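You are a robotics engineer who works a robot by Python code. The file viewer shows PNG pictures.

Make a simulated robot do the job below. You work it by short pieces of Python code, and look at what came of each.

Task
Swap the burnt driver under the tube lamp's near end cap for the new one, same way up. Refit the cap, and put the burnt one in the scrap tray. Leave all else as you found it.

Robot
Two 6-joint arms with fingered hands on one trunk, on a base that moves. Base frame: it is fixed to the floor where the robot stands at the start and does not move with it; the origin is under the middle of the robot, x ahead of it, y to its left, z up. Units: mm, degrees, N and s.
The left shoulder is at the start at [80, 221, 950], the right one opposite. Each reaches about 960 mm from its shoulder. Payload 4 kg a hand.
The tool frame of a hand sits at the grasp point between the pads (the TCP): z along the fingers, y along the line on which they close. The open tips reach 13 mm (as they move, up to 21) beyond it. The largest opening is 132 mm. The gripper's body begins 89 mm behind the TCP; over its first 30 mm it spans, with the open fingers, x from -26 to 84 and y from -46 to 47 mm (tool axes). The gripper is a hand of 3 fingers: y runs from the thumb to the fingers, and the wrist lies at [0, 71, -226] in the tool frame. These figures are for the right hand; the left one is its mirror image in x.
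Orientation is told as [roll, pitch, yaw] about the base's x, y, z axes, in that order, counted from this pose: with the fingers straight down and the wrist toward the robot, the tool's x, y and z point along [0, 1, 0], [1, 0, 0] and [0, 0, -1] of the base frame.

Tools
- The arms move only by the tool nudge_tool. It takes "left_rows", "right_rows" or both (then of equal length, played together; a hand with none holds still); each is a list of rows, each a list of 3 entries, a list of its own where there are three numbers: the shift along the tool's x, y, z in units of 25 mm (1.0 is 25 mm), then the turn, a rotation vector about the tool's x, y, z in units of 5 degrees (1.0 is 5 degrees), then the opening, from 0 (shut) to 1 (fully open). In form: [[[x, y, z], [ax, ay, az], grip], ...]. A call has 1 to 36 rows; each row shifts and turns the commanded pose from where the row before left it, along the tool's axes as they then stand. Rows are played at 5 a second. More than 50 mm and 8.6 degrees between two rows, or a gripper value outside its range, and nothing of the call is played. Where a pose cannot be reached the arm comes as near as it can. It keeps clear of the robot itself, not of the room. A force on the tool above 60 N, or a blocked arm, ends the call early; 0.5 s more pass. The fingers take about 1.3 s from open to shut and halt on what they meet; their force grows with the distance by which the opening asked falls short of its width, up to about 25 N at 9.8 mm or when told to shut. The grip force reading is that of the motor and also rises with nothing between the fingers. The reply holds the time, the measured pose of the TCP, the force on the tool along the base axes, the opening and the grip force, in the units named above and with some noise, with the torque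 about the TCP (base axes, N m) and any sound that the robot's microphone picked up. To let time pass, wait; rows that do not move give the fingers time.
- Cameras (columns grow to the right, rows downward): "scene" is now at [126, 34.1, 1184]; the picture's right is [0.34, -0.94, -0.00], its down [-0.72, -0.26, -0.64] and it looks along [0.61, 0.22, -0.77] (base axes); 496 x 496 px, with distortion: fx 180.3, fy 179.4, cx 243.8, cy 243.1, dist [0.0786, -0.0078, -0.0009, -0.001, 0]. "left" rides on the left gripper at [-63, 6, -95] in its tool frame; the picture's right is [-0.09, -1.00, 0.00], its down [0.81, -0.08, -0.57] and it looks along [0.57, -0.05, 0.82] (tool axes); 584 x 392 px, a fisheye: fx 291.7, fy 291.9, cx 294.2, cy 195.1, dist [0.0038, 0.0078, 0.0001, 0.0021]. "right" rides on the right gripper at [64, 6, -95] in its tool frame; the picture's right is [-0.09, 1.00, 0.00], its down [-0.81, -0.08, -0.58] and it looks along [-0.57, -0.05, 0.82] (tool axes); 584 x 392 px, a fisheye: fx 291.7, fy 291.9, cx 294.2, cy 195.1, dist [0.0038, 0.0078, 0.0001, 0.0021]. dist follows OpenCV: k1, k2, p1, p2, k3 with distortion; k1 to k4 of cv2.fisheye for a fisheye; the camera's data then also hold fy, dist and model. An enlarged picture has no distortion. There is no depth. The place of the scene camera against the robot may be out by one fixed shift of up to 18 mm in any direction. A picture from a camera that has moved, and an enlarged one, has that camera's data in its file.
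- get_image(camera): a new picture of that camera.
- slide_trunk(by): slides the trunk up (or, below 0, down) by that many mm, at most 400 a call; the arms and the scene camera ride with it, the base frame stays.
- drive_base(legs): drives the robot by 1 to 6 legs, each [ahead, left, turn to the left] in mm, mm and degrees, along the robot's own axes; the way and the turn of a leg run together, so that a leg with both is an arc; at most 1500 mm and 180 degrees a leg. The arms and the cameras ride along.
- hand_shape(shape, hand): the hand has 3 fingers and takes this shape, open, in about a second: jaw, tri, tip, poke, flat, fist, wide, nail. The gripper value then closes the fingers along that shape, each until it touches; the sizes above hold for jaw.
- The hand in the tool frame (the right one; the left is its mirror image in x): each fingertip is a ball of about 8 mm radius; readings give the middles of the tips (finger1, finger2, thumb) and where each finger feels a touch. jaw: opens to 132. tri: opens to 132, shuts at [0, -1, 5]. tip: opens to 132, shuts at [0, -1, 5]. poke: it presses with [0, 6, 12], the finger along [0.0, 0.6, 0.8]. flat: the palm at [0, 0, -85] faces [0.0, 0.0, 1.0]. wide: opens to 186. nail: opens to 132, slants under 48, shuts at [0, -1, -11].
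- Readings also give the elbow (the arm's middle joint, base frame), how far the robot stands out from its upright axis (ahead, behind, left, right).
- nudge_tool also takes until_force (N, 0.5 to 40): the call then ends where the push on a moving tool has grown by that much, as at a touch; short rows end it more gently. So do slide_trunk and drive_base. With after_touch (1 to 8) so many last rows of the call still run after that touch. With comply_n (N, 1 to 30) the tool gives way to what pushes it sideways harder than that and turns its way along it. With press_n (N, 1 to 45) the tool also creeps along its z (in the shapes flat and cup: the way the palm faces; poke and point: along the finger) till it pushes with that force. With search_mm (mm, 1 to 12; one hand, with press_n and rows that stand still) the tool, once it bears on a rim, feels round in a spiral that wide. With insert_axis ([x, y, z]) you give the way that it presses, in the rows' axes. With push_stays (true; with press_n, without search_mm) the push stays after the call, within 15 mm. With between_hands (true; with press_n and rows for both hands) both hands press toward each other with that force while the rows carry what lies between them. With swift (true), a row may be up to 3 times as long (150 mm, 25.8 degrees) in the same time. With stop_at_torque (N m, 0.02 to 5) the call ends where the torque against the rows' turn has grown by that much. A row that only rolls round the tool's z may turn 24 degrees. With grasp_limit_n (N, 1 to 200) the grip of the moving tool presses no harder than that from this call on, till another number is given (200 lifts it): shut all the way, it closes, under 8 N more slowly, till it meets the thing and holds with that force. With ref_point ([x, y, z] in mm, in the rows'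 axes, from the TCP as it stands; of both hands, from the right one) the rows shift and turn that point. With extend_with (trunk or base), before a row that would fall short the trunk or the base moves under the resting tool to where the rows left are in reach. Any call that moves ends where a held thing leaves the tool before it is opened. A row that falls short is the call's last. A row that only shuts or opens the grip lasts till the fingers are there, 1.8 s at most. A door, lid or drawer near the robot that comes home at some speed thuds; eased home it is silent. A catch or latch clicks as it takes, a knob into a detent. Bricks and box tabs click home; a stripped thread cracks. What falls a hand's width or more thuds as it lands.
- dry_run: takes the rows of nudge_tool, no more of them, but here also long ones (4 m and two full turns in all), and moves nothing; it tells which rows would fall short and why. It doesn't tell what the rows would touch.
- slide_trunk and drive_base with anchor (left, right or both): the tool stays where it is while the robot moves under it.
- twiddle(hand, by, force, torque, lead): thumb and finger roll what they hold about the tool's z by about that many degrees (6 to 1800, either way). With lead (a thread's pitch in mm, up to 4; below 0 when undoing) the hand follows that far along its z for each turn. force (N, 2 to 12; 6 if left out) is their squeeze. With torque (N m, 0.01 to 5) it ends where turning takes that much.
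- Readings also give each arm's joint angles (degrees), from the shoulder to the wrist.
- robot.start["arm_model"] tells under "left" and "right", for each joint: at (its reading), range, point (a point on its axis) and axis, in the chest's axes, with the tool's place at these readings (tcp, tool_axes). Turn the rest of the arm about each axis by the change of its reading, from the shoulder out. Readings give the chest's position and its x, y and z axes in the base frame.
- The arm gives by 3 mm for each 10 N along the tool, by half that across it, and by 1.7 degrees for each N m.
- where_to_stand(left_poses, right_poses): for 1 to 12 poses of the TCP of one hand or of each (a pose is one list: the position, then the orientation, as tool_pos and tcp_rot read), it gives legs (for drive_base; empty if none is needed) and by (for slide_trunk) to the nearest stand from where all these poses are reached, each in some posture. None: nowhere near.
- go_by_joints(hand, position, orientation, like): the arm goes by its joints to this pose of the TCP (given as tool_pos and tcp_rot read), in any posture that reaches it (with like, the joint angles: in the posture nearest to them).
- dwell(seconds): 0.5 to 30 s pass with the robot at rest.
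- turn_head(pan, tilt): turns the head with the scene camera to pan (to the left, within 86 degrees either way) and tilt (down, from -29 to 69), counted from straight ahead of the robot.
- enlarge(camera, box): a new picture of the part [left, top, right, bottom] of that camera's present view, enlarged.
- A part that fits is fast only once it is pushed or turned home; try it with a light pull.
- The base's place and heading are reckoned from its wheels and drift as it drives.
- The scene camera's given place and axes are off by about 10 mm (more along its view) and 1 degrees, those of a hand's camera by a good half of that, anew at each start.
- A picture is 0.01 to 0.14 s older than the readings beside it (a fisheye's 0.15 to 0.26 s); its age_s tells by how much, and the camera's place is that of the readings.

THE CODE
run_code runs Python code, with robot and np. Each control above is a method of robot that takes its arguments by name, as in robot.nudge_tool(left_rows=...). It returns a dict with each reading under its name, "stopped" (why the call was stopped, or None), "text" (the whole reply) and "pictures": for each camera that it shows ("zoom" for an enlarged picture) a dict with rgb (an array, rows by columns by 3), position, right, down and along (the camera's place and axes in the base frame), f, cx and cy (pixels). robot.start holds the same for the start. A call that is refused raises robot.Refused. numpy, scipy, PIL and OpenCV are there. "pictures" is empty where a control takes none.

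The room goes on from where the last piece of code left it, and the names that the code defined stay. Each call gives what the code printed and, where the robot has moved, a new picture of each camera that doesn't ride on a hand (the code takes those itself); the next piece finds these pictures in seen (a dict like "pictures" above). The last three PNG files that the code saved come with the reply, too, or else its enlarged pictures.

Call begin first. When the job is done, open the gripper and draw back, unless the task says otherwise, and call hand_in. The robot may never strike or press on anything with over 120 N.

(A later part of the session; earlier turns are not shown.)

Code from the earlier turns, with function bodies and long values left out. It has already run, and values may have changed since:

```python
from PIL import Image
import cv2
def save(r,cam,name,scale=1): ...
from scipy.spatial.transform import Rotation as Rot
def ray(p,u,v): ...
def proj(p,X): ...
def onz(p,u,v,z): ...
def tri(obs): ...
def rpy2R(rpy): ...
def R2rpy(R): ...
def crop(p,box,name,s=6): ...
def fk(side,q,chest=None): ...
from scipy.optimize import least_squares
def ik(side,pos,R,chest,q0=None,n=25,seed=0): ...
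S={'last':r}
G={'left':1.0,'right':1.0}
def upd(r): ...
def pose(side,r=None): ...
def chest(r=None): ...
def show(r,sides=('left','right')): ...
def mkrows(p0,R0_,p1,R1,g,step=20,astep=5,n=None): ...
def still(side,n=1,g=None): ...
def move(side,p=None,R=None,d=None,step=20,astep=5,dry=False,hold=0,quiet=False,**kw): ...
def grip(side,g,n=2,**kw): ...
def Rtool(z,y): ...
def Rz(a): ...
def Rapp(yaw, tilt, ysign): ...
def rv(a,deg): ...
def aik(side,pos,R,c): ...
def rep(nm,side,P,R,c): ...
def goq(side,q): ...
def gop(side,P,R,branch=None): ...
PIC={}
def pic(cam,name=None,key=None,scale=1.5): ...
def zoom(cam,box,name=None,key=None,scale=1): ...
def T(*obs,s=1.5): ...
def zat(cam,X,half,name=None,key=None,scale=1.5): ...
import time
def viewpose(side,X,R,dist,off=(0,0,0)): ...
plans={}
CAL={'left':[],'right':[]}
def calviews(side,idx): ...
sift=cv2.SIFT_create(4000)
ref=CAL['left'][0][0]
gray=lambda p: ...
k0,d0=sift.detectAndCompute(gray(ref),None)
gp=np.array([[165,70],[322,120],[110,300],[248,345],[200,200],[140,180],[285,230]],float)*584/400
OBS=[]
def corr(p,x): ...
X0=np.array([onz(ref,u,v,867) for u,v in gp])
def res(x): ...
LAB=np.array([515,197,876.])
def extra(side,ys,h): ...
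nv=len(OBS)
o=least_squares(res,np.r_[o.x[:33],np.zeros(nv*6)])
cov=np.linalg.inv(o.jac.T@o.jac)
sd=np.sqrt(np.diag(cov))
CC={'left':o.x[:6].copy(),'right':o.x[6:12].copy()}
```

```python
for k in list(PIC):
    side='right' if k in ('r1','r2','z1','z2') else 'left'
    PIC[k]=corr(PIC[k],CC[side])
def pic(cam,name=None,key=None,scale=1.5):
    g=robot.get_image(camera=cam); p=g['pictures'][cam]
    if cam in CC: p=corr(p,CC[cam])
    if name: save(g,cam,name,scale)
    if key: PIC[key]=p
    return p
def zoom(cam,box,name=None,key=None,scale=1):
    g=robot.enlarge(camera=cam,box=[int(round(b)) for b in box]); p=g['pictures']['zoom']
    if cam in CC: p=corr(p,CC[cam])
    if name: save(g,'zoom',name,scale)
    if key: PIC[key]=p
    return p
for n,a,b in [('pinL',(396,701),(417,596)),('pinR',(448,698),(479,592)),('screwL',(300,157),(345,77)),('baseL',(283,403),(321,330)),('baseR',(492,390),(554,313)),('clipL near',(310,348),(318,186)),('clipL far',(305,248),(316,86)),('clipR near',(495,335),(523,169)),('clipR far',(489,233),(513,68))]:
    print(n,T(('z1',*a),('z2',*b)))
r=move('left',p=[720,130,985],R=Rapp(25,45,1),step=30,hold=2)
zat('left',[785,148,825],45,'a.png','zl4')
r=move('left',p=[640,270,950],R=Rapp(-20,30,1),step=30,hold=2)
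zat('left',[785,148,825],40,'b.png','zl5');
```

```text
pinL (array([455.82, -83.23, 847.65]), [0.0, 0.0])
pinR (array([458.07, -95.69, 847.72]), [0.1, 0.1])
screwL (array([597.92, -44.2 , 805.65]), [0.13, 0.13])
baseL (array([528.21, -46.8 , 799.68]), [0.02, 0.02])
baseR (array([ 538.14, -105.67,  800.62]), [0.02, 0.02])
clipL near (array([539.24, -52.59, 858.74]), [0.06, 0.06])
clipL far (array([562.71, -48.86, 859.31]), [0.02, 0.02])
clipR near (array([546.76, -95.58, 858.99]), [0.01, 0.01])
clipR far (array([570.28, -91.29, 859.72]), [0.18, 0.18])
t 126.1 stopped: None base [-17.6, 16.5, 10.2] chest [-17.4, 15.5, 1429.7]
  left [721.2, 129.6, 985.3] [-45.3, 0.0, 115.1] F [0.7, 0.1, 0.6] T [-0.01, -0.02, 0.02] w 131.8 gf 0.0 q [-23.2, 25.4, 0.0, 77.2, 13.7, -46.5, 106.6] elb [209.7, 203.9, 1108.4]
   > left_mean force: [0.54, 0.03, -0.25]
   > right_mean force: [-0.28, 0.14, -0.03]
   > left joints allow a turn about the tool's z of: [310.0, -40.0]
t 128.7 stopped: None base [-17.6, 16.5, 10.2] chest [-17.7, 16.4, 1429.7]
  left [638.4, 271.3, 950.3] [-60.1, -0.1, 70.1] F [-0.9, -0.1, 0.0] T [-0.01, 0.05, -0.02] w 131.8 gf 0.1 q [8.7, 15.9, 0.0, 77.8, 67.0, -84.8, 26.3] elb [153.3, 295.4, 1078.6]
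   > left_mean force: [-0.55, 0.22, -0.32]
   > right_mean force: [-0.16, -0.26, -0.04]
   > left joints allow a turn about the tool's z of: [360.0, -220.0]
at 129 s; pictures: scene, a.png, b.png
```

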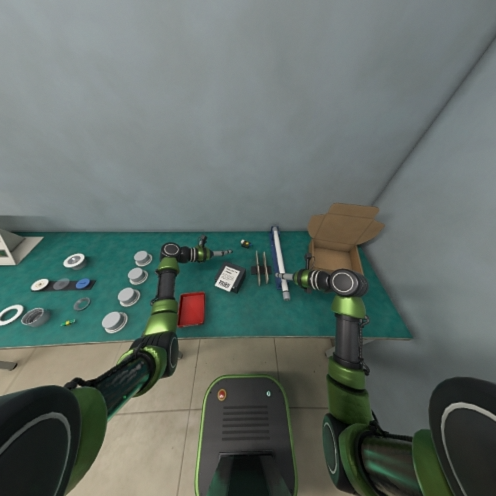

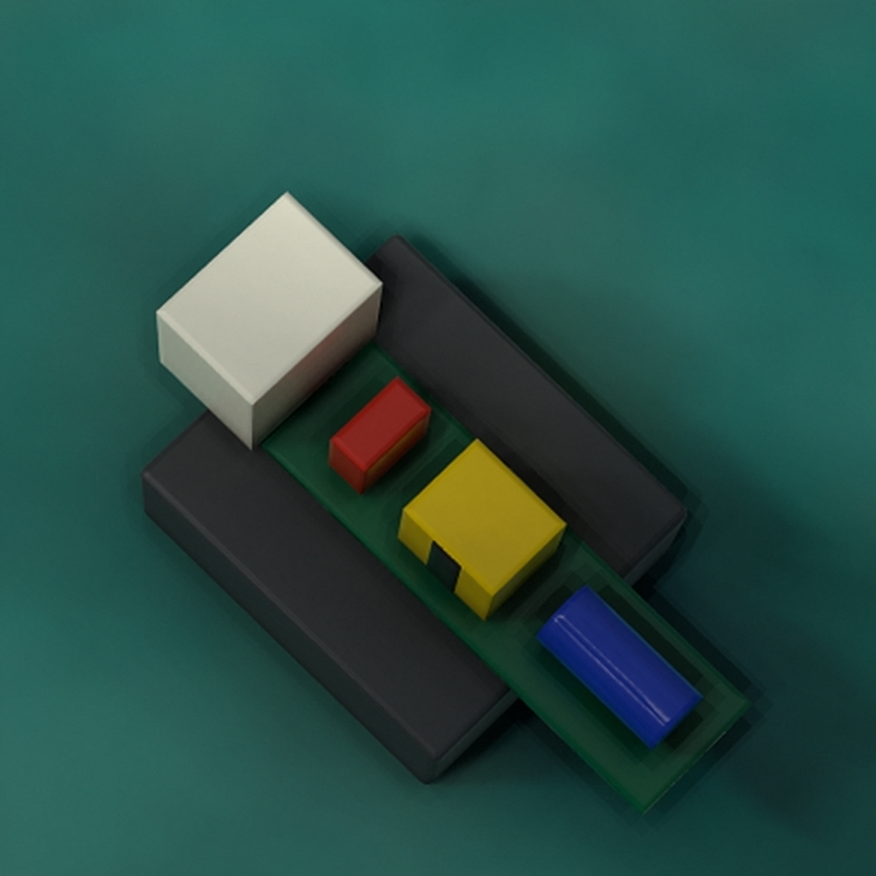

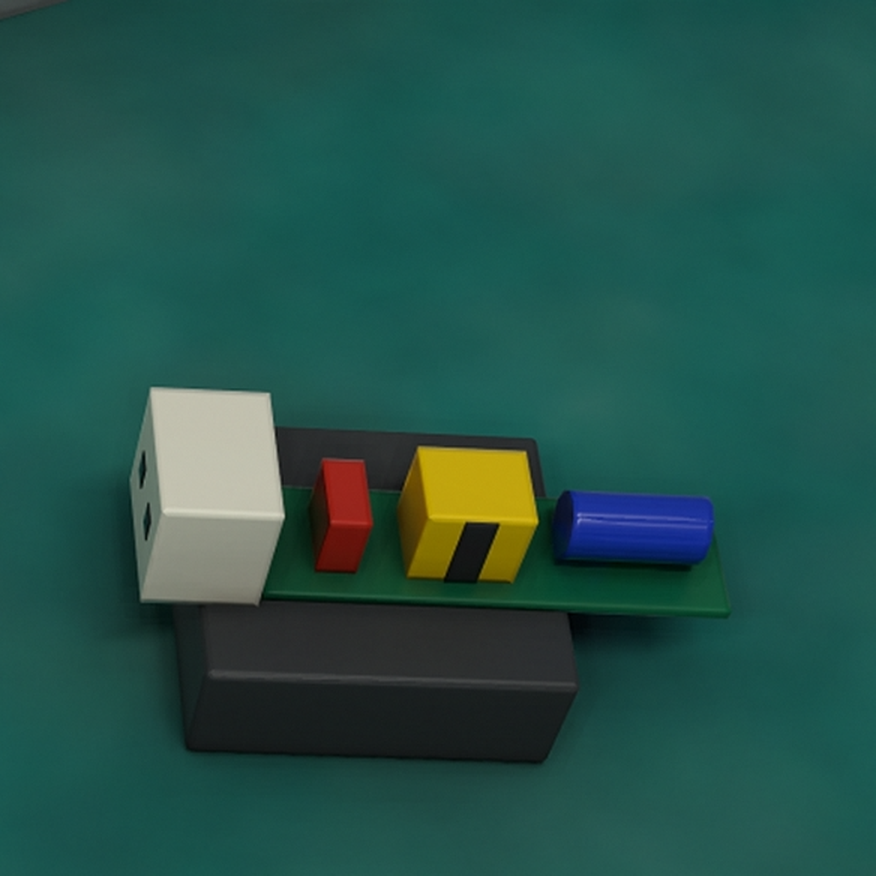

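```python
ND={}
for n,a,b,c_,d in [('W far out',(115,318),(53,468),(287,192),(151,387)),('W far in',(199,350),(167,439),(382,284),(270,393)),('W near out',(75,429),(107,617),(156,313),(163,513)),('W near in',(160,462),(218,587),(251,402),(284,516)),('W near out bot',(56,459),(100,661),(160,361),(140,601)),('W near in bot',(137,489),(208,631),(251,449),(259,604)),('B far tip',(507,513),(590,378),(750,704),None),('B near tip',(476,609),(635,497),(646,814),(730,611)),('Y top far out',(294,423),(319,441),(477,438),(418,447)),('Y top far in',(372,452),(420,414),(566,524),(526,451)),('Y top near in',(350,517),(449,496),(489,590),(538,520)),('blk top near',(337,631),(515,625),(430,762),(578,684)),('blk bot',(309,651),(494,664),(428,784),(545,762)),('blk far',(411,408),(414,345),(687,511),(537,439))]:
    ob=[(k,*x) for k,x in zip(('zl2','zl3','zl4','zl5'),(a,b,c_,d)) if x]
    ND[n]=T(*ob)[0]; print(n,T(*ob))
d=(ND['B far tip']+ND['B near tip'])/2-(ND['W far out']+ND['W near out'])/2; print(d,np.hypot(*d[:2]),np.degrees(np.arctan2(d[1],d[0])))
for a,b in [('W far out','W near out'),('W far out','W far in'),('W near out','W near out bot'),('B far tip','B near tip')]: print(a,b,np.linalg.norm(ND[a]-ND[b]))
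```

```text
W far out (array([801.  , 174.44, 828.62]), [0.61, 0.67, 0.39, 0.69])
W far in (array([797.16, 161.1 , 828.51]), [0.41, 0.5, 0.41, 0.57])
W near out (array([782.82, 179.5 , 828.5 ]), [0.34, 0.8, 0.56, 0.78])
W near in (array([779.02, 166.39, 828.73]), [0.51, 0.48, 0.34, 0.62])
W near out bot (array([782.93, 179.56, 814.29]), [0.48, 0.76, 0.5, 0.86])
W near in bot (array([779.05, 166.24, 814.61]), [0.26, 0.57, 0.47, 0.59])
B far tip (array([780.57, 106.03, 814.86]), [0.07, 0.43, 0.36])
B near tip (array([764.74, 110.41, 814.46]), [0.25, 0.4, 0.59, 0.55])
Y top far out (array([788.52, 144.79, 825.15]), [0.48, 0.6, 0.35, 0.55])
Y top far in (array([784.98, 132.35, 825.18]), [0.36, 0.46, 0.4, 0.51])
Y top near in (array([774.34, 135.73, 825.86]), [0.59, 0.56, 0.25, 0.45])
blk top near (array([759.02, 133.05, 814.13]), [0.46, 0.7, 1.11, 0.68])
blk bot (array([759.16, 132.56, 800.02]), [0.32, 0.42, 0.35, 0.54])
blk far (array([796.76, 122.06, 813.59]), [0.04, 0.23, 0.4, 0.28])
[-19.25 -68.75 -13.9 ] 71.39531276897381 -105.64597614348698
W far out W near out 18.87346776798979
W far out W far in 13.88076019626572
W near out W near out bot 14.2090579126204
B far tip B near tip 16.43734900861088
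at 129 s; pictures: none, as the robot has not moved
```

```python
HD=9.5; U=Rz(HD)@[1,0,0]; V=Rz(HD)@[0,1,0]; Z=np.array([0,0,1.])
PIN=np.array([456.9,-89.5,847.7]); CAPC=PIN+U*22
WN=np.array([790.0,170.4,821.4]); HN=-105.6
def marg(side,P,R,c):
    s=[x for x in aik(side,P,R,c) if x[0][5]<0]
    if not s: return -99,None
    q,m=s[0]
    m=min(m,q[3]-15)
    # elbow behind shoulder and inward hits the trunk
    if q[1]<-22: m=min(m,q[1]+32)
    return m,q
def best(side,Ps,R,b):
    o=(-99,None)
    for h in range(1250,1581,40):
        c=(np.array([b[0],b[1],h]),Rz(b[2])); m=min(marg(side,P,R,c)[0] for P in Ps)
        if m>o[0]: o=(round(m),h)
    return o
out=[]
import itertools
t0=time.time()
for b in itertools.product([-20,40,100],[-60,0,60,120],[10,25,40]):
    a=best('left',[CAPC,CAPC-U*60],Rapp(HD,90,1),b); bb=best('right',[CAPC+U*10,CAPC-U*90],Rapp(HD,90,-1),b); cc=best('right',[WN],Rapp(HN,90,-1),b)
    print(b,'Lcap',a,'Rtube',bb,'Rnew',cc)
print(time.time()-t0)
```

```text
(-20, -60, 10) Lcap (49, 1490) Rtube (41, 1570) Rnew (-99, None)
(-20, -60, 25) Lcap (44, 1450) Rtube (37, 1570) Rnew (-99, None)
(-20, -60, 40) Lcap (35, 1370) Rtube (33, 1570) Rnew (33, 1250)
(-20, 0, 10) Lcap (45, 1450) Rtube (34, 1570) Rnew (-99, None)
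(-20, 0, 25) Lcap (44, 1410) Rtube (30, 1570) Rnew (18, 1250)
(-20, 0, 40) Lcap (35, 1330) Rtube (23, 1570) Rnew (40, 1290)
(-20, 60, 10) Lcap (41, 1450) Rtube (27, 1570) Rnew (-99, None)
(-20, 60, 25) Lcap (40, 1370) Rtube (22, 1570) Rnew (35, 1250)
(-20, 60, 40) Lcap (36, 1290) Rtube (15, 1570) Rnew (37, 1370)
(-20, 120, 10) Lcap (34, 1410) Rtube (20, 1570) Rnew (13, 1250)
(-20, 120, 25) Lcap (34, 1330) Rtube (15, 1570) Rnew (34, 1290)
(-20, 120, 40) Lcap (29, 1250) Rtube (9, 1570) Rnew (37, 1410)
(40, -60, 10) Lcap (54, 1530) Rtube (41, 1570) Rnew (-99, None)
(40, -60, 25) Lcap (50, 1490) Rtube (9, 1570) Rnew (28, 1250)
(40, -60, 40) Lcap (44, 1450) Rtube (3, 1570) Rnew (41, 1330)
(40, 0, 10) Lcap (47, 1530) Rtube (35, 1570) Rnew (4, 1250)
(40, 0, 25) Lcap (45, 1450) Rtube (8, 1570) Rnew (38, 1290)
(40, 0, 40) Lcap (38, 1410) Rtube (4, 1570) Rnew (46, 1370)
(40, 60, 10) Lcap (39, 1530) Rtube (27, 1570) Rnew (32, 1250)
(40, 60, 25) Lcap (41, 1450) Rtube (9, 1570) Rnew (42, 1330)
(40, 60, 40) Lcap (33, 1330) Rtube (8, 1570) Rnew (43, 1410)
(40, 120, 10) Lcap (34, 1490) Rtube (19, 1570) Rnew (37, 1290)
(40, 120, 25) Lcap (34, 1410) Rtube (13, 1570) Rnew (38, 1370)
(40, 120, 40) Lcap (28, 1250) Rtube (7, 1570) Rnew (40, 1450)
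(100, -60, 10) Lcap (53, 1570) Rtube (10, 1570) Rnew (17, 1250)
(100, -60, 25) Lcap (51, 1530) Rtube (1, 1570) Rnew (38, 1290)
(100, -60, 40) Lcap (42, 1450) Rtube (-5, 1570) Rnew (42, 1370)
(100, 0, 10) Lcap (45, 1570) Rtube (7, 1570) Rnew (39, 1250)
(100, 0, 25) Lcap (44, 1530) Rtube (0, 1570) Rnew (43, 1370)
(100, 0, 40) Lcap (35, 1370) Rtube (-4, 1570) Rnew (47, 1410)
(100, 60, 10) Lcap (40, 1570) Rtube (7, 1570) Rnew (41, 1290)
(100, 60, 25) Lcap (38, 1490) Rtube (2, 1570) Rnew (46, 1410)
(100, 60, 40) Lcap (29, 1290) Rtube (1, 1570) Rnew (48, 1450)
(100, 120, 10) Lcap (30, 1530) Rtube (9, 1570) Rnew (43, 1370)
(100, 120, 25) Lcap (33, 1490) Rtube (6, 1570) Rnew (46, 1450)
(100, 120, 40) Lcap (24, 1250) Rtube (5, 1570) Rnew (44, 1490)
0.8676583766937256
at 129 s; pictures: none, as the robot has not moved
```

```python
r=upd(robot.slide_trunk(by=70))
r=move('left',p=[480,300,1060],R=Rapp(0,55,1),step=30,quiet=True)
r=upd(robot.drive_base(legs=[[58,54,0],[0,0,4.8]])); show(r)
ims=[]
for sh,w in [('jaw',31),('tip',19),('tri',19),('nail',19)]:
    r=upd(robot.hand_shape(shape=sh,hand='right')); G['right']=1
    G['right']=w/132; r=upd(robot.nudge_tool(right_rows=still('right',3)))
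    print(sh,r['right_grip_width'],r['right_fingertips'])
    robot.dwell(seconds=0.5)
    ims.append(pic('right')['rgb'])
Image.fromarray(np.vstack([np.hstack(ims[:2]),np.hstack(ims[2:])])).save('a.png')
```

```text
t 134.9 stopped: None base [27.3, 80.7, 14.8] chest [30.7, 81.2, 1500.3]
  left [502.7, 403.9, 1060.9] [-35.1, 0.1, 94.7] F [-0.2, -0.5, -0.5] T [-0.03, -0.02, 0.0] w 131.8 gf 0.1 q [10.2, -1.3, 0.0, 118.7, 49.8, -97.0, 72.3] elb [76.6, 329.7, 1121.5]
  right [555.5, 11.5, 1079.2] [35.2, 0.0, -75.5] F [1.1, 0.2, 1.1] T [-0.03, 0.0, 0.02] w 131.8 gf 0.0 q [10.5, -10.3, 0.0, 130.9, 45.4, -92.4, 80.6] elb [131.6, -117.2, 1121.6]
jaw 30.4 [[12.1, 23.1, 4.4], [-12.2, 25.1, 5.6], [0.3, -25.3, 4.5]]
tip 17.9 [[11.6, 17.9, 5.8], [-12.2, 17.7, 5.0], [0.2, -19.1, 4.1]]
tri 19.4 [[12.3, 17.0, 5.1], [-11.5, 17.1, 5.4], [0.4, -17.3, 3.7]]
nail 17.5 [[11.9, 17.2, -10.9], [-11.0, 15.9, -10.8], [-0.2, -17.4, -12.0]]
at 152 s; pictures: scene, a.png
```

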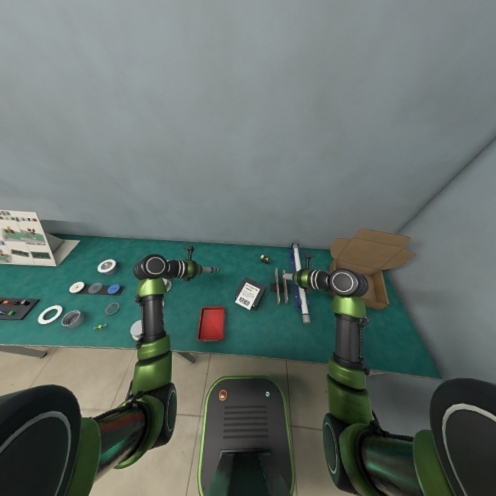

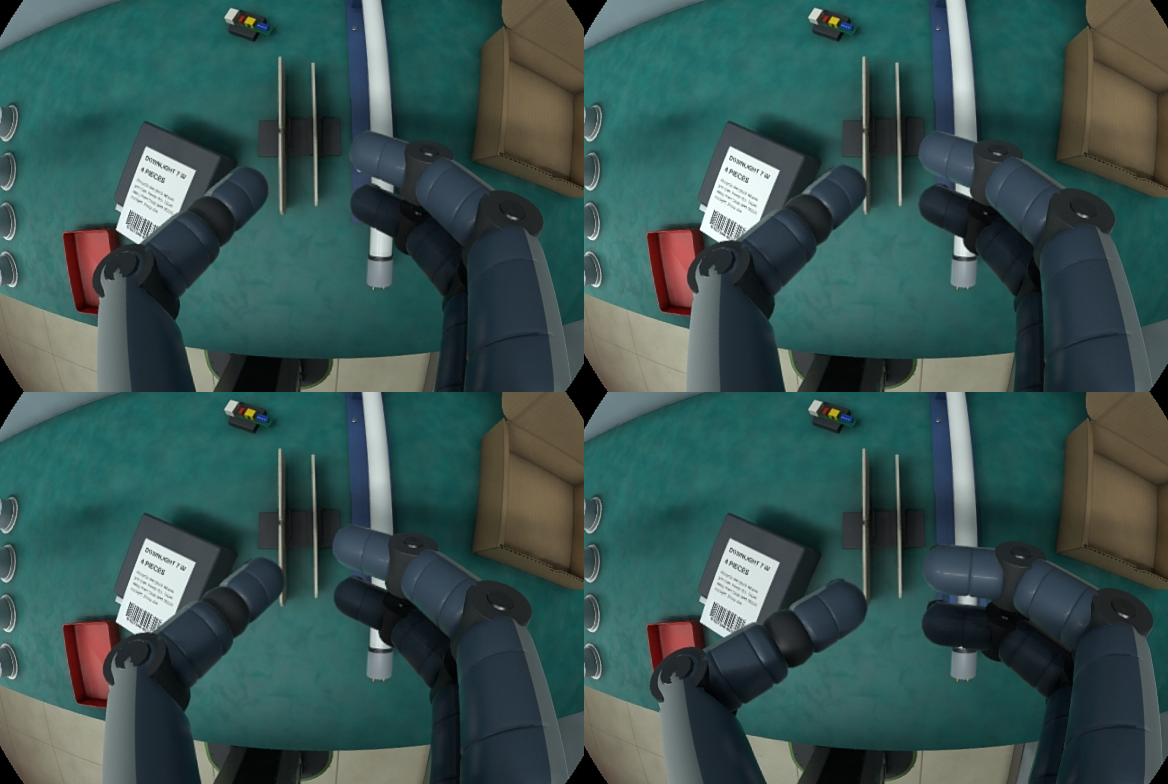

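```python
r=upd(robot.hand_shape(shape='jaw',hand='right')); G['right']=1
for h,t in [(40,20),(50,20),(60,20),(50,35),(65,35),(80,45),(60,55)]:
    R=Rapp(h,t,-1); P=viewpose('right',CAPC,R,260)
    print(P,end=''); rep((h,t),'right',P,R,chest())
for dz in (0,60,120): rep('L','left',CAPC+Z*dz,Rapp(HD,90,1),chest())
```

```text
[ 420.07 -144.12  967.25]   (40, 20) [([72, -17, 0, 99, -120, 134, 166], -19), ([72, -17, 0, 99, 60, -134, -14], -19)] elb [ 124.  -53. 1129.]
[ 431.08 -153.39  967.25]   (50, 20) [([68, -10, 0, 93, -123, 139, 163], -24), ([68, -10, 0, 93, 57, -139, -17], -24)] elb [ 147.  -94. 1123.]
[ 443.52 -160.62  967.25]   (60, 20) [([63, -3, 0, 86, -127, 143, 159], -28), ([63, -3, 0, 86, 53, -143, -21], -28)] elb [ 176. -129. 1123.]
[ 452.77 -127.54  984.47]   (50, 35) [([57, -12, 0, 107, -122, 134, -176], -19), ([57, -12, 0, 107, 58, -134, 4], -19)] elb [ 131.  -86. 1125.]
[ 464.43 -132.81  984.47]   (65, 35) [([52, -3, 0, 98, -128, 143, 175], -28), ([52, -3, 0, 98, 52, -143, -5], -28)] elb [ 176. -123. 1123.]
[ 481.32 -110.76  990.82]   (80, 45) [([40, 3, 0, 98, -138, 148, 175], -33), ([40, 3, 0, 98, 42, -148, -5], -33)] elb [ 212. -136. 1126.]
[485.25 -88.35 992.82]   (60, 55) [([36, -5, 0, 111, -130, 136, -157], -21), ([36, -5, 0, 111, 50, -136, 23], -21)] elb [ 165. -114. 1122.]
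   L [([-53, 28, 0, 50, -146, 51, -58], 18), ([-53, 28, 0, 50, 34, -51, 122], 48)] elb [ 211.  185. 1185.]
   L [([-53, 25, 0, 65, -150, 61, -50], 14), ([-53, 25, 0, 65, 30, -61, 130], 42)] elb [ 198.  195. 1175.]
   L [([-53, 24, 0, 75, -153, 70, -45], 11), ([-53, 24, 0, 75, 27, -70, 135], 37)] elb [ 197.  196. 1174.]
at 153 s; pictures: scene
```

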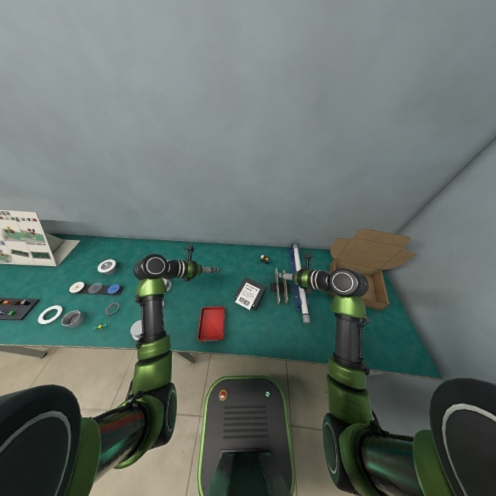

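```python
print('carton near-left bottom',T(('r1',670,153),('r2',627,141)))
print('carton near-left top',T(('r1',710,124),('r2',657,88)))
print('carton near-right bottom',onz(PIC['r2'],830/1.5,194/1.5,800))
print('sep near top', T(('z1',72,289),('z2',64,138)))
print('tray',[onz(PIC['l1'],u/1.5,v/1.5,825) for u,v in [(361,267),(511,265),(513,452),(368,455)]])
def register(side):
    z=zat(side,LABN,85)
    k,d=sift.detectAndCompute(gray(z),None)
    m=[a for a,b in cv2.BFMatcher().knnMatch(d0,d,k=2) if a.distance<0.75*b.distance]
    A=np.float32([k0[a.queryIdx].pt for a in m]);B=np.float32([k[a.trainIdx].pt for a in m])
    H,inl=cv2.findHomography(A,B,cv2.RANSAC,1.0); uv=cv2.perspectiveTransform(gp[None],H)[0]
    return z,uv,int(inl.sum())
LABN=LAB.copy(); XL=o.x[12:33].reshape(7,3).copy() if hasattr(o,'x') else None
z,uv,n=register('right'); print(n)
Xn=np.array([onz(z,u,v,875.85) for u,v in uv]); print(Xn-XL)
for h in (-80,-90):
    rep(h,'right',CAPC-V*165+Z*35-U*20,Rapp(h,90,-1),chest()); rep(h,'right',CAPC-V*165+Z*35-U*20,Rapp(h,105,-1),chest())
```

```text
carton near-left bottom (array([ 647.72, -211.05,  800.84]), [0.03, 0.03])
carton near-left top (array([ 651.11, -214.6 ,  867.18]), [1.2, 1.2])
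carton near-right bottom [ 639.   -440.95  800.  ]
sep near top (array([547.93,   6.77, 854.92]), [0.12, 0.12])
tray [array([419.82, 401.33, 825.  ]), array([449.19, 293.95, 825.  ]), array([309.22, 253.97, 825.  ]), array([281.51, 363.25, 825.  ])]
35
[[-0.05 -1.1  -0.01]
 [-0.13 -0.93 -0.02]
 [-0.96 -0.55  0.06]
 [-1.48 -1.44  0.03]
 [-0.16 -1.04  0.  ]
 [-0.04 -0.91  0.01]
 [-0.34 -1.29 -0.01]]
   -80 [([46, -13, 0, 107, -152, 64, -46], 12), ([46, -13, 0, 107, 28, -64, 134], 38)] elb [ 121.  -89. 1125.]
   -80 [([53, -7, 0, 100, -141, 76, -47], 23), ([53, -7, 0, 100, 39, -76, 133], 39)] elb [ 157. -109. 1122.]
   -90 [([44, -14, 0, 107, -159, 59, -34], 5), ([44, -14, 0, 107, 21, -59, 146], 26)] elb [ 114.  -87. 1126.]
   -90 [([53, -9, 0, 102, -144, 69, -38], 20), ([53, -9, 0, 102, 36, -69, 142], 30)] elb [ 144.  -99. 1123.]
at 153 s; pictures: 208_zoom.png
```

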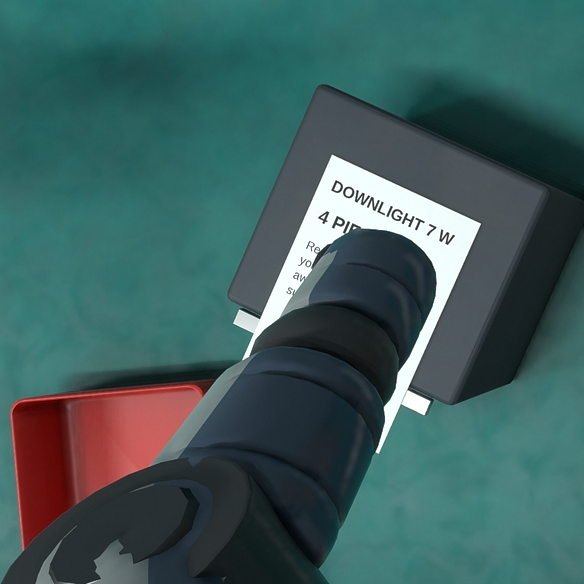

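```python
def check(side,P,R,n=8):
    p0,R0_=pose(side); rv_=Rot.from_matrix(R0_.T@R).as_rotvec(); o=[]
    for t in np.linspace(0,1,n):
        m,q=marg(side,p0+(np.array(P)-p0)*t,R0_@Rot.from_rotvec(rv_*t).as_matrix(),chest()); o.append(round(m))
    print('margins',o,None if q is None else q.round()); return min(o)
OBSR=np.array([480,-258,890.]); ROB=Rapp(-80.5,90,-1)
check('right',OBSR+Z*120,ROB)
r=move('right',p=OBSR+Z*120,R=ROB,step=30,astep=7)
r=move('right',p=OBSR,R=ROB)
G['left']=70/132
check('left',CAPC+Z*110,Rapp(HD,90,1))
r=move('left',p=CAPC+Z*110,R=Rapp(HD,90,1),step=30,hold=2)
robot.dwell(seconds=0.5)
pic('right','a.png','r3')
zat('right',CAPC+U*10,50,'b.png','zr3'); zat('left',CAPC+U*10,50,'c.png','zl6');
```

```text
margins [17, 15, 14, 13, 14, 15, 18, 21] [ 47. -11.   0. 126.  25. -84. 143.]
t 156.3 stopped: None base [27.3, 80.7, 14.8] chest [28.7, 79.1, 1497.8]
  right [479.2, -257.9, 1009.4] [-0.3, -0.2, -170.3] F [-0.1, 0.8, 0.0] T [-0.03, 0.02, 0.01] w 132.0 gf 0.1 q [47.5, -10.5, 0.0, 126.1, 25.8, -84.6, 142.7] elb [137.8, -95.9, 1121.5]
   > right joints allow a turn about the tool's z of: [20.0, -50.0]
t 158.1 stopped: None base [27.3, 80.7, 14.8] chest [28.6, 79.2, 1497.8]
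  right [481.0, -259.1, 890.8] [0.1, 0.1, -170.2] F [-0.6, 1.0, 0.2] T [-0.02, 0.02, 0.0] w 132.0 gf 0.0 q [47.3, -13.5, 0.0, 108.6, 28.2, -65.8, 132.9] elb [117.0, -85.9, 1126.3]
   > right joints allow a turn about the tool's z of: [20.0, -80.0]
margins [18, 23, 27, 31, 34, 37, 41, 38] [-53.  24.   0.  74.  28. -69. 134.]
t 163.1 stopped: None base [27.3, 80.7, 14.8] chest [31.3, 78.7, 1497.6]
  left [479.2, -85.3, 959.7] [-0.2, 0.1, 99.2] F [-0.5, -0.2, 0.0] T [-0.02, -0.02, 0.03] w 69.9 gf 0.1 q [-53.1, 23.8, 0.0, 75.1, 27.7, -69.2, 134.2] elb [193.9, 198.0, 1168.4]
   > left_mean force: [0.19, -0.29, -0.25]
   > right_mean force: [-0.11, -0.04, 0.15]
   > left joints allow a turn about the tool's z of: [120.0, -30.0]
at 164 s; pictures: scene, a.png, b.png, c.png
```

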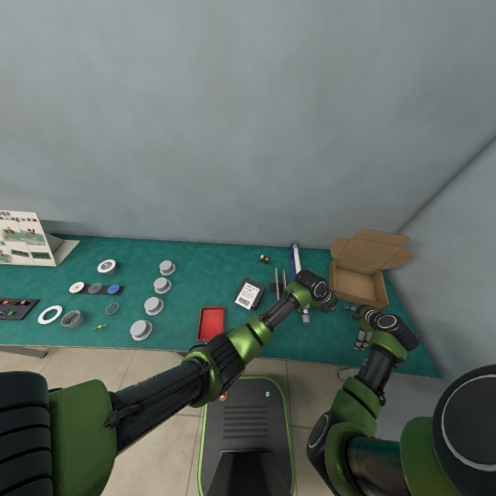

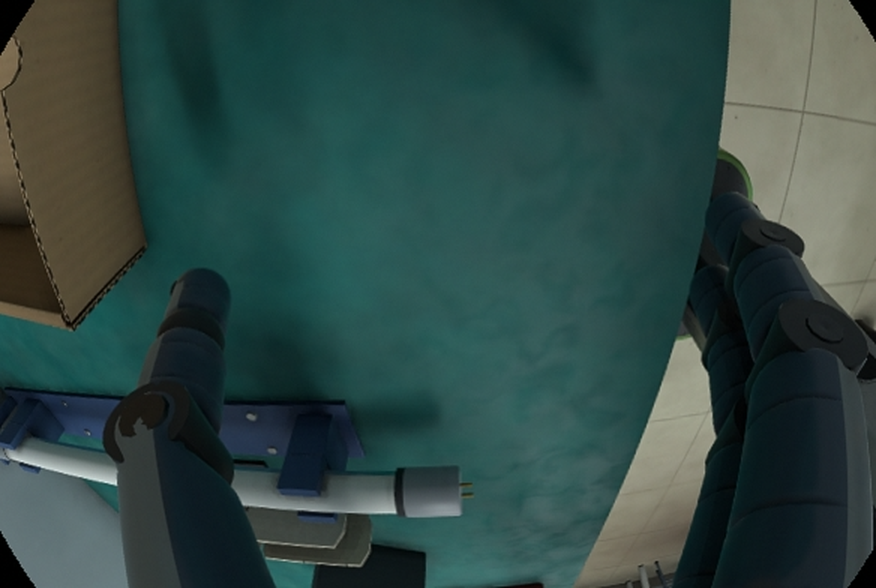

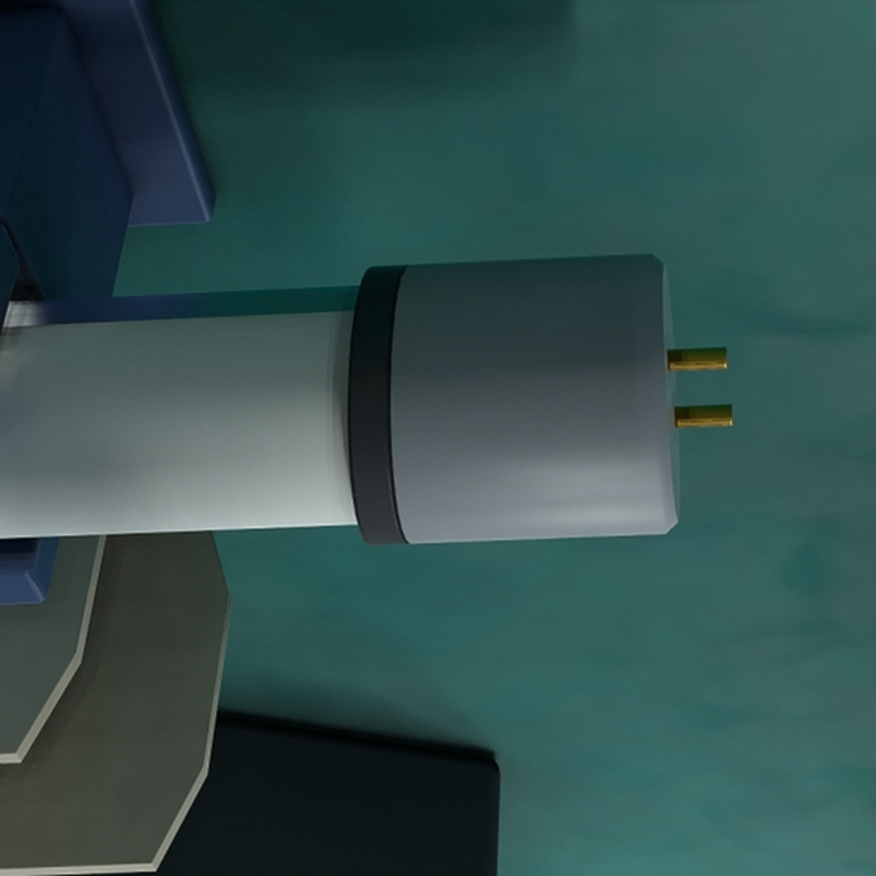

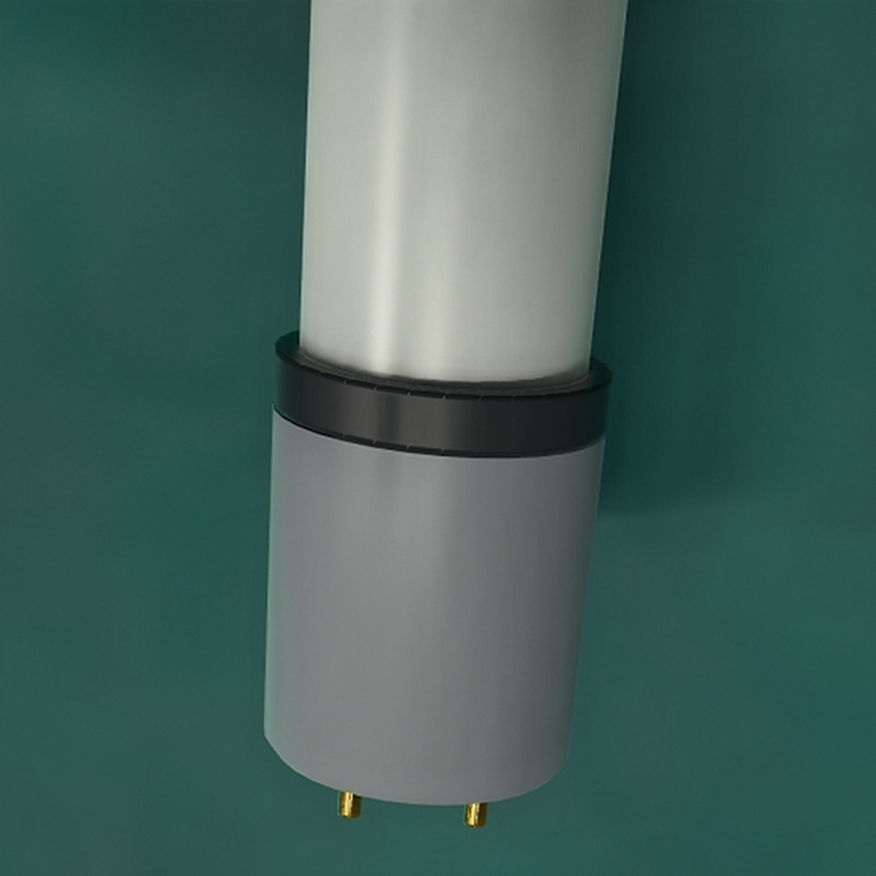

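```python
def px(u,v,s=1.5): return (u+.5)/s-.5,(v+.5)/s-.5
pR=T(('zr3',726,358),('zl6',476,825)); pL=T(('zr3',732,415),('zl6',349,816)); print(pR,pL)
def linedist(k,u,v,P,D):
    o_,d=ray(PIC[k],*px(u,v)); n=np.cross(d,D); n/=np.linalg.norm(n); return abs((P-o_)@n)
capsil=[('zr3',410,266),('zr3',650,254),('zr3',412,544),('zr3',664,534),('zl6',273,410),('zl6',264,730),('zl6',606,440),('zl6',568,755),('z1',351,550),('z1',358,665),('z1',475,545),('z1',482,662)]
tubesil=[('zr3',120,297),('zr3',355,286),('zr3',5,538),('zr3',355,525),('zl6',311,5),('zl6',300,330),('zl6',627,5),('zl6',591,355)]
def f(x):
    P=PIN+V*x[0]+Z*x[1]; D=U+V*x[2]/100+Z*x[3]/100
    return [linedist(*s,P,D)-x[4] for s in capsil[:8]]+[linedist(*s,P,D)-x[5] for s in tubesil]
o2=least_squares(f,[0,0,0,0,15,13]); print(o2.x,o2.fun)
def ucoord(k,u,v,P,D,rad):
    # axial coordinate where the ray meets the cylinder
    o_,d=ray(PIC[k],*px(u,v)); a=d-D*(d@D); b=(o_-P)-D*((o_-P)@D)
    A,B,C=a@a,2*a@b,b@b-rad*rad; t=(-B-np.sqrt(max(B*B-4*A*C,0)))/(2*A); return (o_+t*d-P)@D
P=PIN+V*o2.x[0]+Z*o2.x[1]
print([round(ucoord(*s,P,U,o2.x[4]),1) for s in [('zr3',663,400),('zr3',390,400),('zr3',350,400),('zl6',420,803),('zl6',440,453),('zl6',440,395)]])
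```

```text
(array([456.09, -96.33, 848.58]), [0.29, 0.29]) (array([453.77, -83.55, 848.49]), [0.29, 0.29])
[-0.02  0.97  0.88 -0.38 15.24 13.1 ] [-0.09  0.02  0.04 -0.03  0.04 -0.02  0.13 -0.1  -0.    0.03 -0.03 -0.02
  0.03 -0.02 -0.06  0.06]
[np.float64(5.2), np.float64(36.5), np.float64(41.2), np.float64(6.2), np.float64(37.6), np.float64(42.3)]
at 164 s; pictures: none, as the robot has not moved
```

```python
HD=9.9; U=Rz(HD)@[1,0,0]; V=Rz(HD)@[0,1,0]
PIN=np.array([454.9,-89.9,848.6]); CAPC=PIN+U*23
def tf(X): d=np.array(X)-PIN; return np.array([d@U,d@V,d[2]])
def ft(a): return PIN+U*a[0]+V*a[1]+Z*a[2]
def avg(side,n=3):
    ps_=[];Rs=[];F=[]
    for i in range(n):
        r=upd(robot.dwell(seconds=0.5)); p,R=pose(side); ps_.append(p); Rs.append(R); F.append(r[side+'_mean force'])
    p=np.mean(ps_,0); R=Rot.from_matrix(Rs).mean().as_matrix()
    L=dict(S['last']); L[side+'_tool_pos']=p.tolist(); L[side+'_tcp_rot']=R2rpy(R).tolist(); S['last']=L
    return p,R,np.mean(F,0)
def fine(side,P,R,it=2,tol=0.35):
    for i in range(it+1):
        p,Rc,F=avg(side); e=np.array(P)-p; a=np.degrees(Rot.from_matrix(R@Rc.T).as_rotvec())
        if (np.linalg.norm(e)<tol and np.linalg.norm(a)<0.25) or i==it: break
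        move(side,p=P,R=R,quiet=True)
    print(side,'at',tf(p),'err',e,'rot err',a,'F',F); return p,Rc
def tips(side):
    p,R=pose(side); return np.array([p+R@np.array(t) for t in S['last'][side+'_fingertips']])
RL=Rapp(HD,90,1); G['left']=56/132
r=move('left',p=CAPC+Z*40,R=RL,step=15)
r=move('left',p=CAPC+Z*4.8,R=RL,step=8,until_force=5)
fine('left',CAPC+Z*4.8,RL)
print([tf(t) for t in tips('left')])
pic('left','a.png','l7'); zat('right',CAPC+U*5,60,'b.png','zr4');
```

```text
t 165.0 stopped: None base [27.3, 80.7, 14.8] chest [31.4, 78.7, 1497.6]
  left [476.2, -86.0, 887.6] [0.2, -0.2, 100.2] F [-0.1, 0.3, 0.7] T [0.0, -0.01, 0.0] w 56.5 gf 0.0 q [-53.4, 24.7, 0.0, 61.8, 29.9, -58.2, 129.1] elb [193.5, 196.5, 1172.6]
   > left joints allow a turn about the tool's z of: [70.0, -30.0]
t 166.9 stopped: None base [27.3, 80.7, 14.8] chest [31.4, 78.7, 1497.6]
  left [477.6, -86.0, 854.8] [0.1, 0.1, 99.7] F [0.2, 0.5, 0.2] T [0.02, 0.02, 0.02] w 56.5 gf 0.2 q [-53.2, 26.3, 0.0, 53.5, 33.1, -52.5, 123.9] elb [204.0, 194.0, 1178.3]
   > left joints allow a turn about the tool's z of: [50.0, -30.0]
left at [25.03 -1.59  5.2 ] err [-2.28  1.22 -0.4 ] rot err [-0.34 -0.36  0.1 ] F [-0.19 -0.05 -0.01]
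[array([37.87, 33.52,  0.38]), array([13.27, 33.76,  0.01]), array([ 24.85, -38.67,   0.94])]
at 173 s; pictures: scene, a.png, b.png
```

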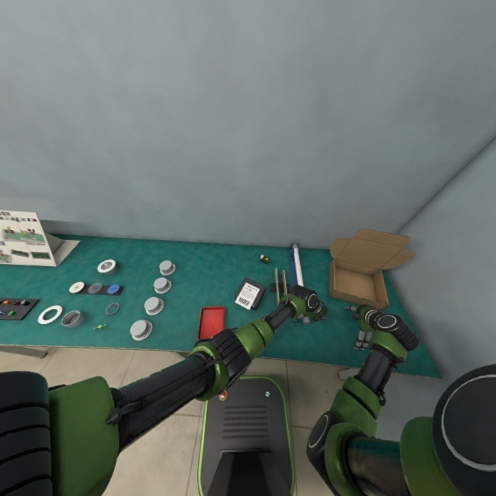

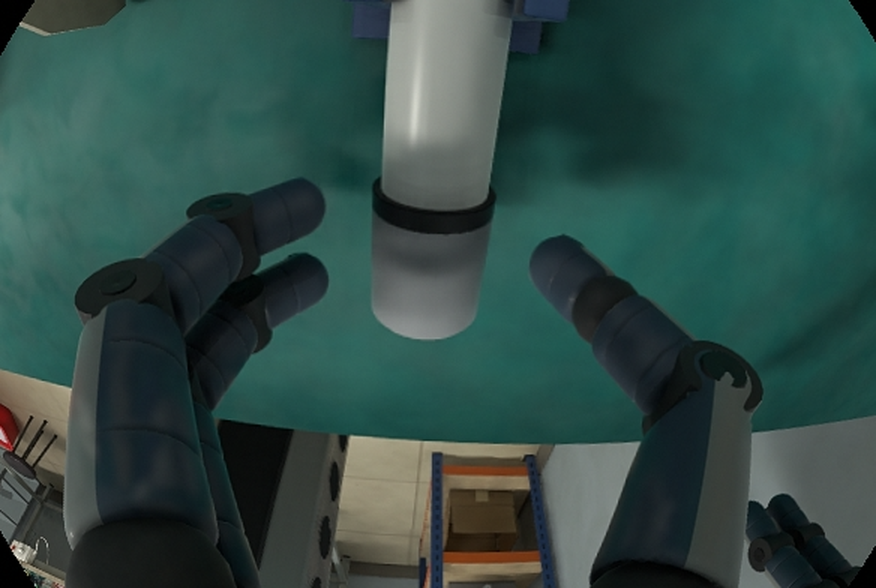

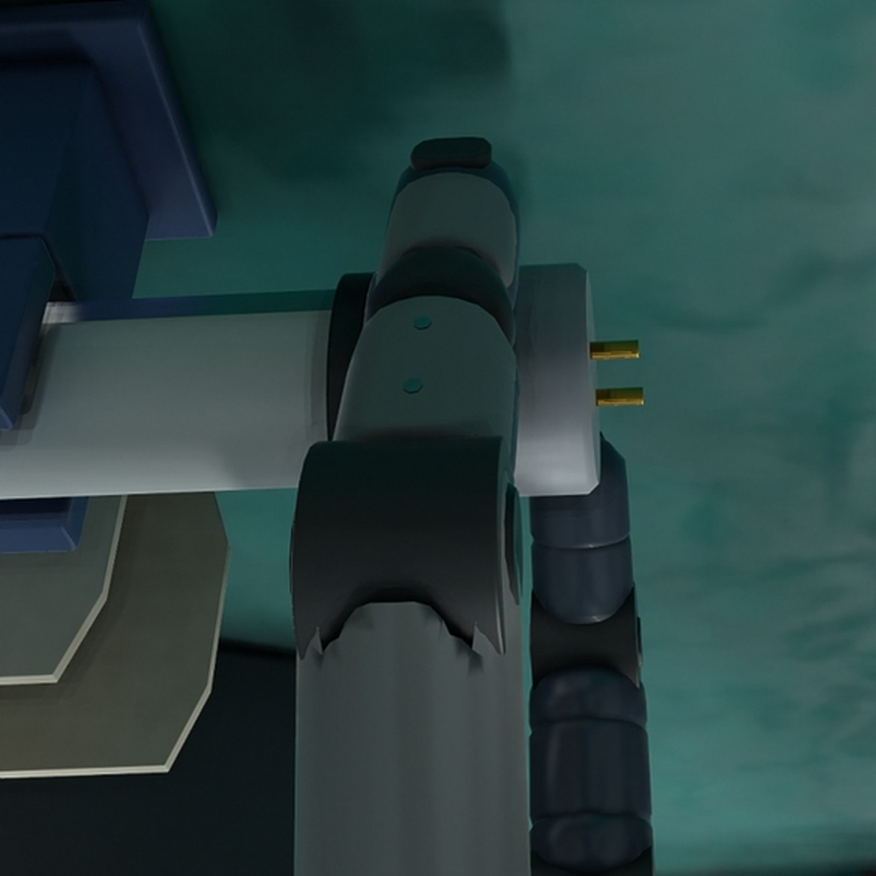

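```python
def nud(side,d=(0,0,0),rot=(0,0,0),n=1,hold=0,**kw):
    # d in tube frame (u,v,z) mm, rot about tube axes in deg
    p,R=pose(side); B=np.c_[U,V,Z]; dw=B@np.array(d,float); R1=Rot.from_rotvec(B@np.radians(np.array(rot,float))).as_matrix()@R
    rows=mkrows(p,R,p+dw,R1,G[side],n=n)+still(side,hold)
    return upd(robot.nudge_tool(**{side+'_rows':rows},**kw))
def rerr(R,R1): return np.c_[U,V,Z].T@np.degrees(Rot.from_matrix(R@R1.T).as_rotvec())
for d in [(0,0,0),(0,0,0),(-1,0,0),(-1,0,0),(0,1,0),(0,0.5,0),(0,0,0)]:
    r=nud('left',d); a=tf(r['left_tool_pos']); p,R,F=avg('left',2); print(d,a,tf(p),rerr(R,RL),r['left_joint angles'])
```

```text
(0, 0, 0) [25.01 -1.52  5.2 ] [25.   -1.57  5.2 ] [ 0.4  0.3 -0.1] [-53.3, 27.1, 0.0, 52.0, 32.7, -52.3, 124.0]
(0, 0, 0) [24.99 -1.62  5.2 ] [25.   -1.57  5.2 ] [ 0.4  0.3 -0.1] [-53.3, 27.1, 0.0, 52.0, 32.7, -52.3, 124.0]
(-1, 0, 0) [22.98 -0.96  3.5 ] [22.92 -1.01  3.55] [ 0.4  0.3 -0.1] [-53.4, 26.9, 0.0, 52.3, 32.6, -52.3, 124.2]
(-1, 0, 0) [23.59  0.25  4.1 ] [23.63  0.14  4.15] [ 0.4  0.3 -0.1] [-53.4, 26.6, 0.0, 52.8, 32.5, -52.5, 124.4]
(0, 1, 0) [22.51  1.04  3.8 ] [22.46  1.31  3.75] [ 0.4  0.3 -0.1] [-53.3, 26.4, 0.0, 53.2, 32.5, -52.7, 124.4]
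(0, 0.5, 0) [22.45  1.26  3.8 ] [22.45  1.26  3.8 ] [ 0.4  0.3 -0.1] [-53.3, 26.4, 0.0, 53.2, 32.5, -52.7, 124.4]
(0, 0, 0) [22.45  1.26  3.8 ] [22.45  1.26  3.8 ] [ 0.4  0.3 -0.1] [-53.3, 26.4, 0.0, 53.2, 32.5, -52.7, 124.4]
at 183 s; pictures: scene
```

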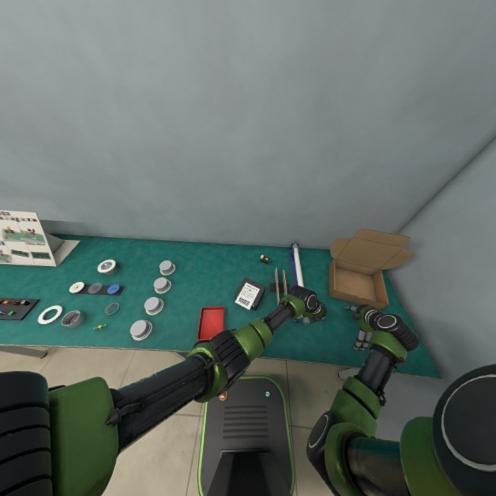

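```python
pz=zoom('left',[240,90,340,190]); g0=gray(pz).astype(np.float32)
RING=ft([41,0,15.2]); print(proj(pz,RING))
mask=np.zeros(g0.shape,np.uint8); mask[130:480,10:560]=255
def trk():
    z=zoom('left',[240,90,340,190]); g=gray(z).astype(np.float32)
    W=np.eye(2,3,dtype=np.float32)
    cc,W=cv2.findTransformECC(g0,g,W,cv2.MOTION_TRANSLATION,(3,100,1e-5),mask,5)
    sc=np.linalg.norm(RING-z['position'])/z['f']
    return W[:,2]*sc,(proj(z,RING)-proj(pz,RING))*sc
for d in [(0,0,0),(0,-0.5,0),(0,-0.5,0),(0,-0.5,0),(1,0,0),(0,0,1),(0,0,0.3),(0,0.3,0),(-0.3,0,0)]:
    r=nud('left',d); p,R,F=avg('left',1); print(d,tf(p),rerr(R,RL),'seen/pred',*trk())
```

```text
[305.64 318.69]
(0, 0, 0) [22.45  1.26  3.8 ] [ 0.4  0.3 -0.1] seen/pred [0. 0.] [-0.    0.04]
(0, -0.5, 0) [22.45  1.26  3.8 ] [ 0.4  0.3 -0.1] seen/pred [0.01 0.  ] [-0.    0.04]
(0, -0.5, 0) [21.99  0.93  4.4 ] [ 0.4  0.3 -0.1] seen/pred [-0.89 -0.13] [0.22 1.77]
(0, -0.5, 0) [21.99  0.93  4.4 ] [ 0.4  0.3 -0.1] seen/pred [-0.86 -0.12] [0.22 1.78]
(1, 0, 0) [22.55 -0.48  4.2 ] [ 0.4  0.3 -0.1] seen/pred [-1.4   1.46] [-1.08  2.63]
(0, 0, 1) [23.85  1.72  5.5 ] [ 0.4  0.3 -0.1] seen/pred [-1.28  0.95] [0.06 1.72]
(0, 0, 0.3) [23.93  1.61  5.6 ] [ 0.4  0.3 -0.1] seen/pred [-1.35  0.96] [0.03 1.79]
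(0, 0.3, 0) [23.83  1.63  5.6 ] [ 0.4  0.3 -0.1] seen/pred [-1.32  0.95] [0.03 1.81]
(-0.3, 0, 0) [23.93  1.61  5.6 ] [ 0.4  0.3 -0.1] seen/pred [-1.33  0.96] [0.03 1.79]
at 190 s; pictures: scene, 279_zoom.png, 282_zoom.png, 285_zoom.png
```

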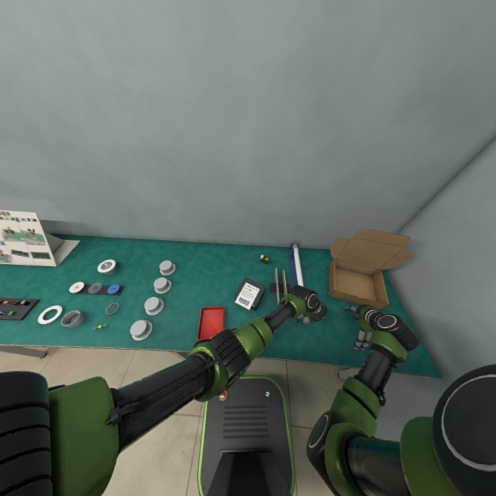

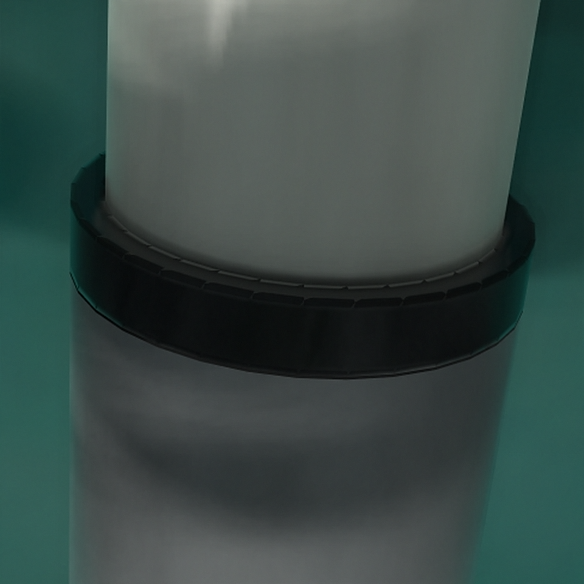

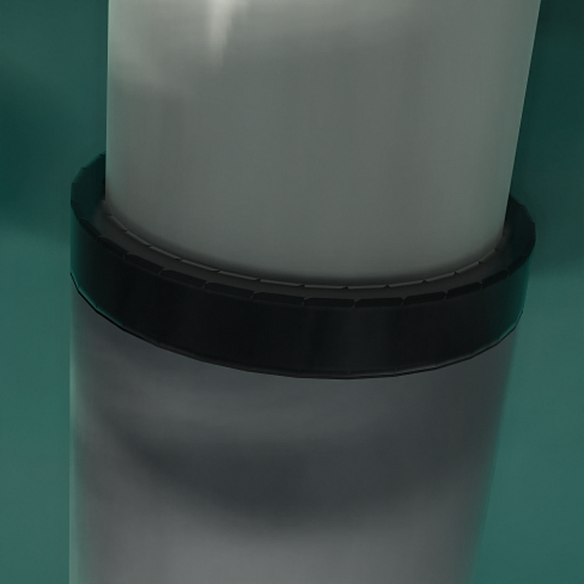

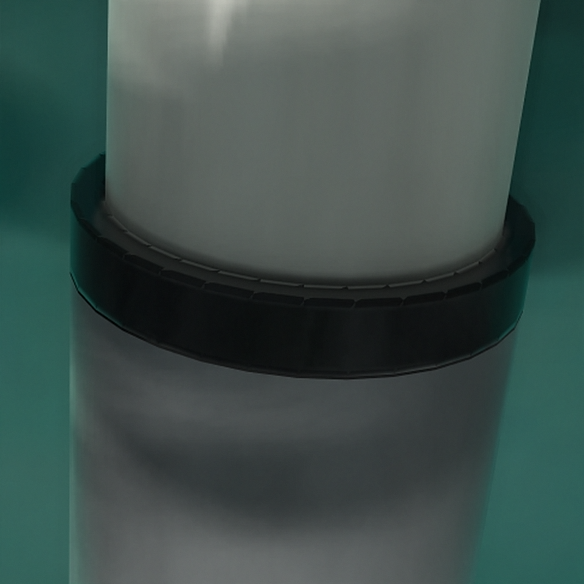

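```python
MOUNT={}
for s in CAL:
    P_=[];R_=[]
    for z,rr in CAL[s]:
        p,R=pose(s,rr); P_.append(R.T@(z['position']-p)); R_.append(R.T@np.c_[z['right'],z['down'],z['along']])
    Rm=Rot.from_matrix(R_).mean(); print(s,np.mean(P_,0),np.std(P_,0),np.degrees((Rot.from_matrix(R_)*Rm.inv()).as_rotvec()).std(0))
    MOUNT[s]=(np.mean(P_,0),Rm.as_matrix())
def attool(p,side,pos=np.zeros(3),R=np.eye(3)):
    q=dict(p); t,M=MOUNT[side]; q['position']=pos+R@t; q['right'],q['down'],q['along']=(R@M).T
    return corr(q,CC[side])
z=zoom('left',[220,70,360,240],'a.png','zl8',1.5)
zt=attool(z,'left')
im=np.array(Image.open('a.png'))
def dot(im,p,X,col=(255,0,0),s=1.5,r=3):
    uv=(proj(p,X)+.5)*s-.5; cv2.circle(im,(int(round(uv[0]*16)),int(round(uv[1]*16))),r*16,col,-1,cv2.LINE_AA,4)
def poly(im,p,Xs,col=(255,0,0),s=1.5,closed=False):
    uv=np.array([(proj(p,X)+.5)*s-.5 for X in Xs]); cv2.polylines(im,[np.round(uv*16).astype(np.int32)],closed,col,1,cv2.LINE_AA,4)
th=np.linspace(0,2*np.pi,73)
for u,rad in [(7,15.25),(38.5,15.25),(43,15.25),(43,13.1),(70,13.1)]:
    poly(im,zt,[np.array([-(u-23),rad*np.cos(t),4.8+rad*np.sin(t)]) for t in th])
Image.fromarray(im).save('a.png')
```

```text
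left [-62.39   5.53 -94.31] [0.75 1.01 0.68] [0.1  0.09 0.09]
right [ 62.56   6.06 -95.64] [0.75 1.01 0.71] [0.11 0.07 0.08]
at 190 s; pictures: a.png
```

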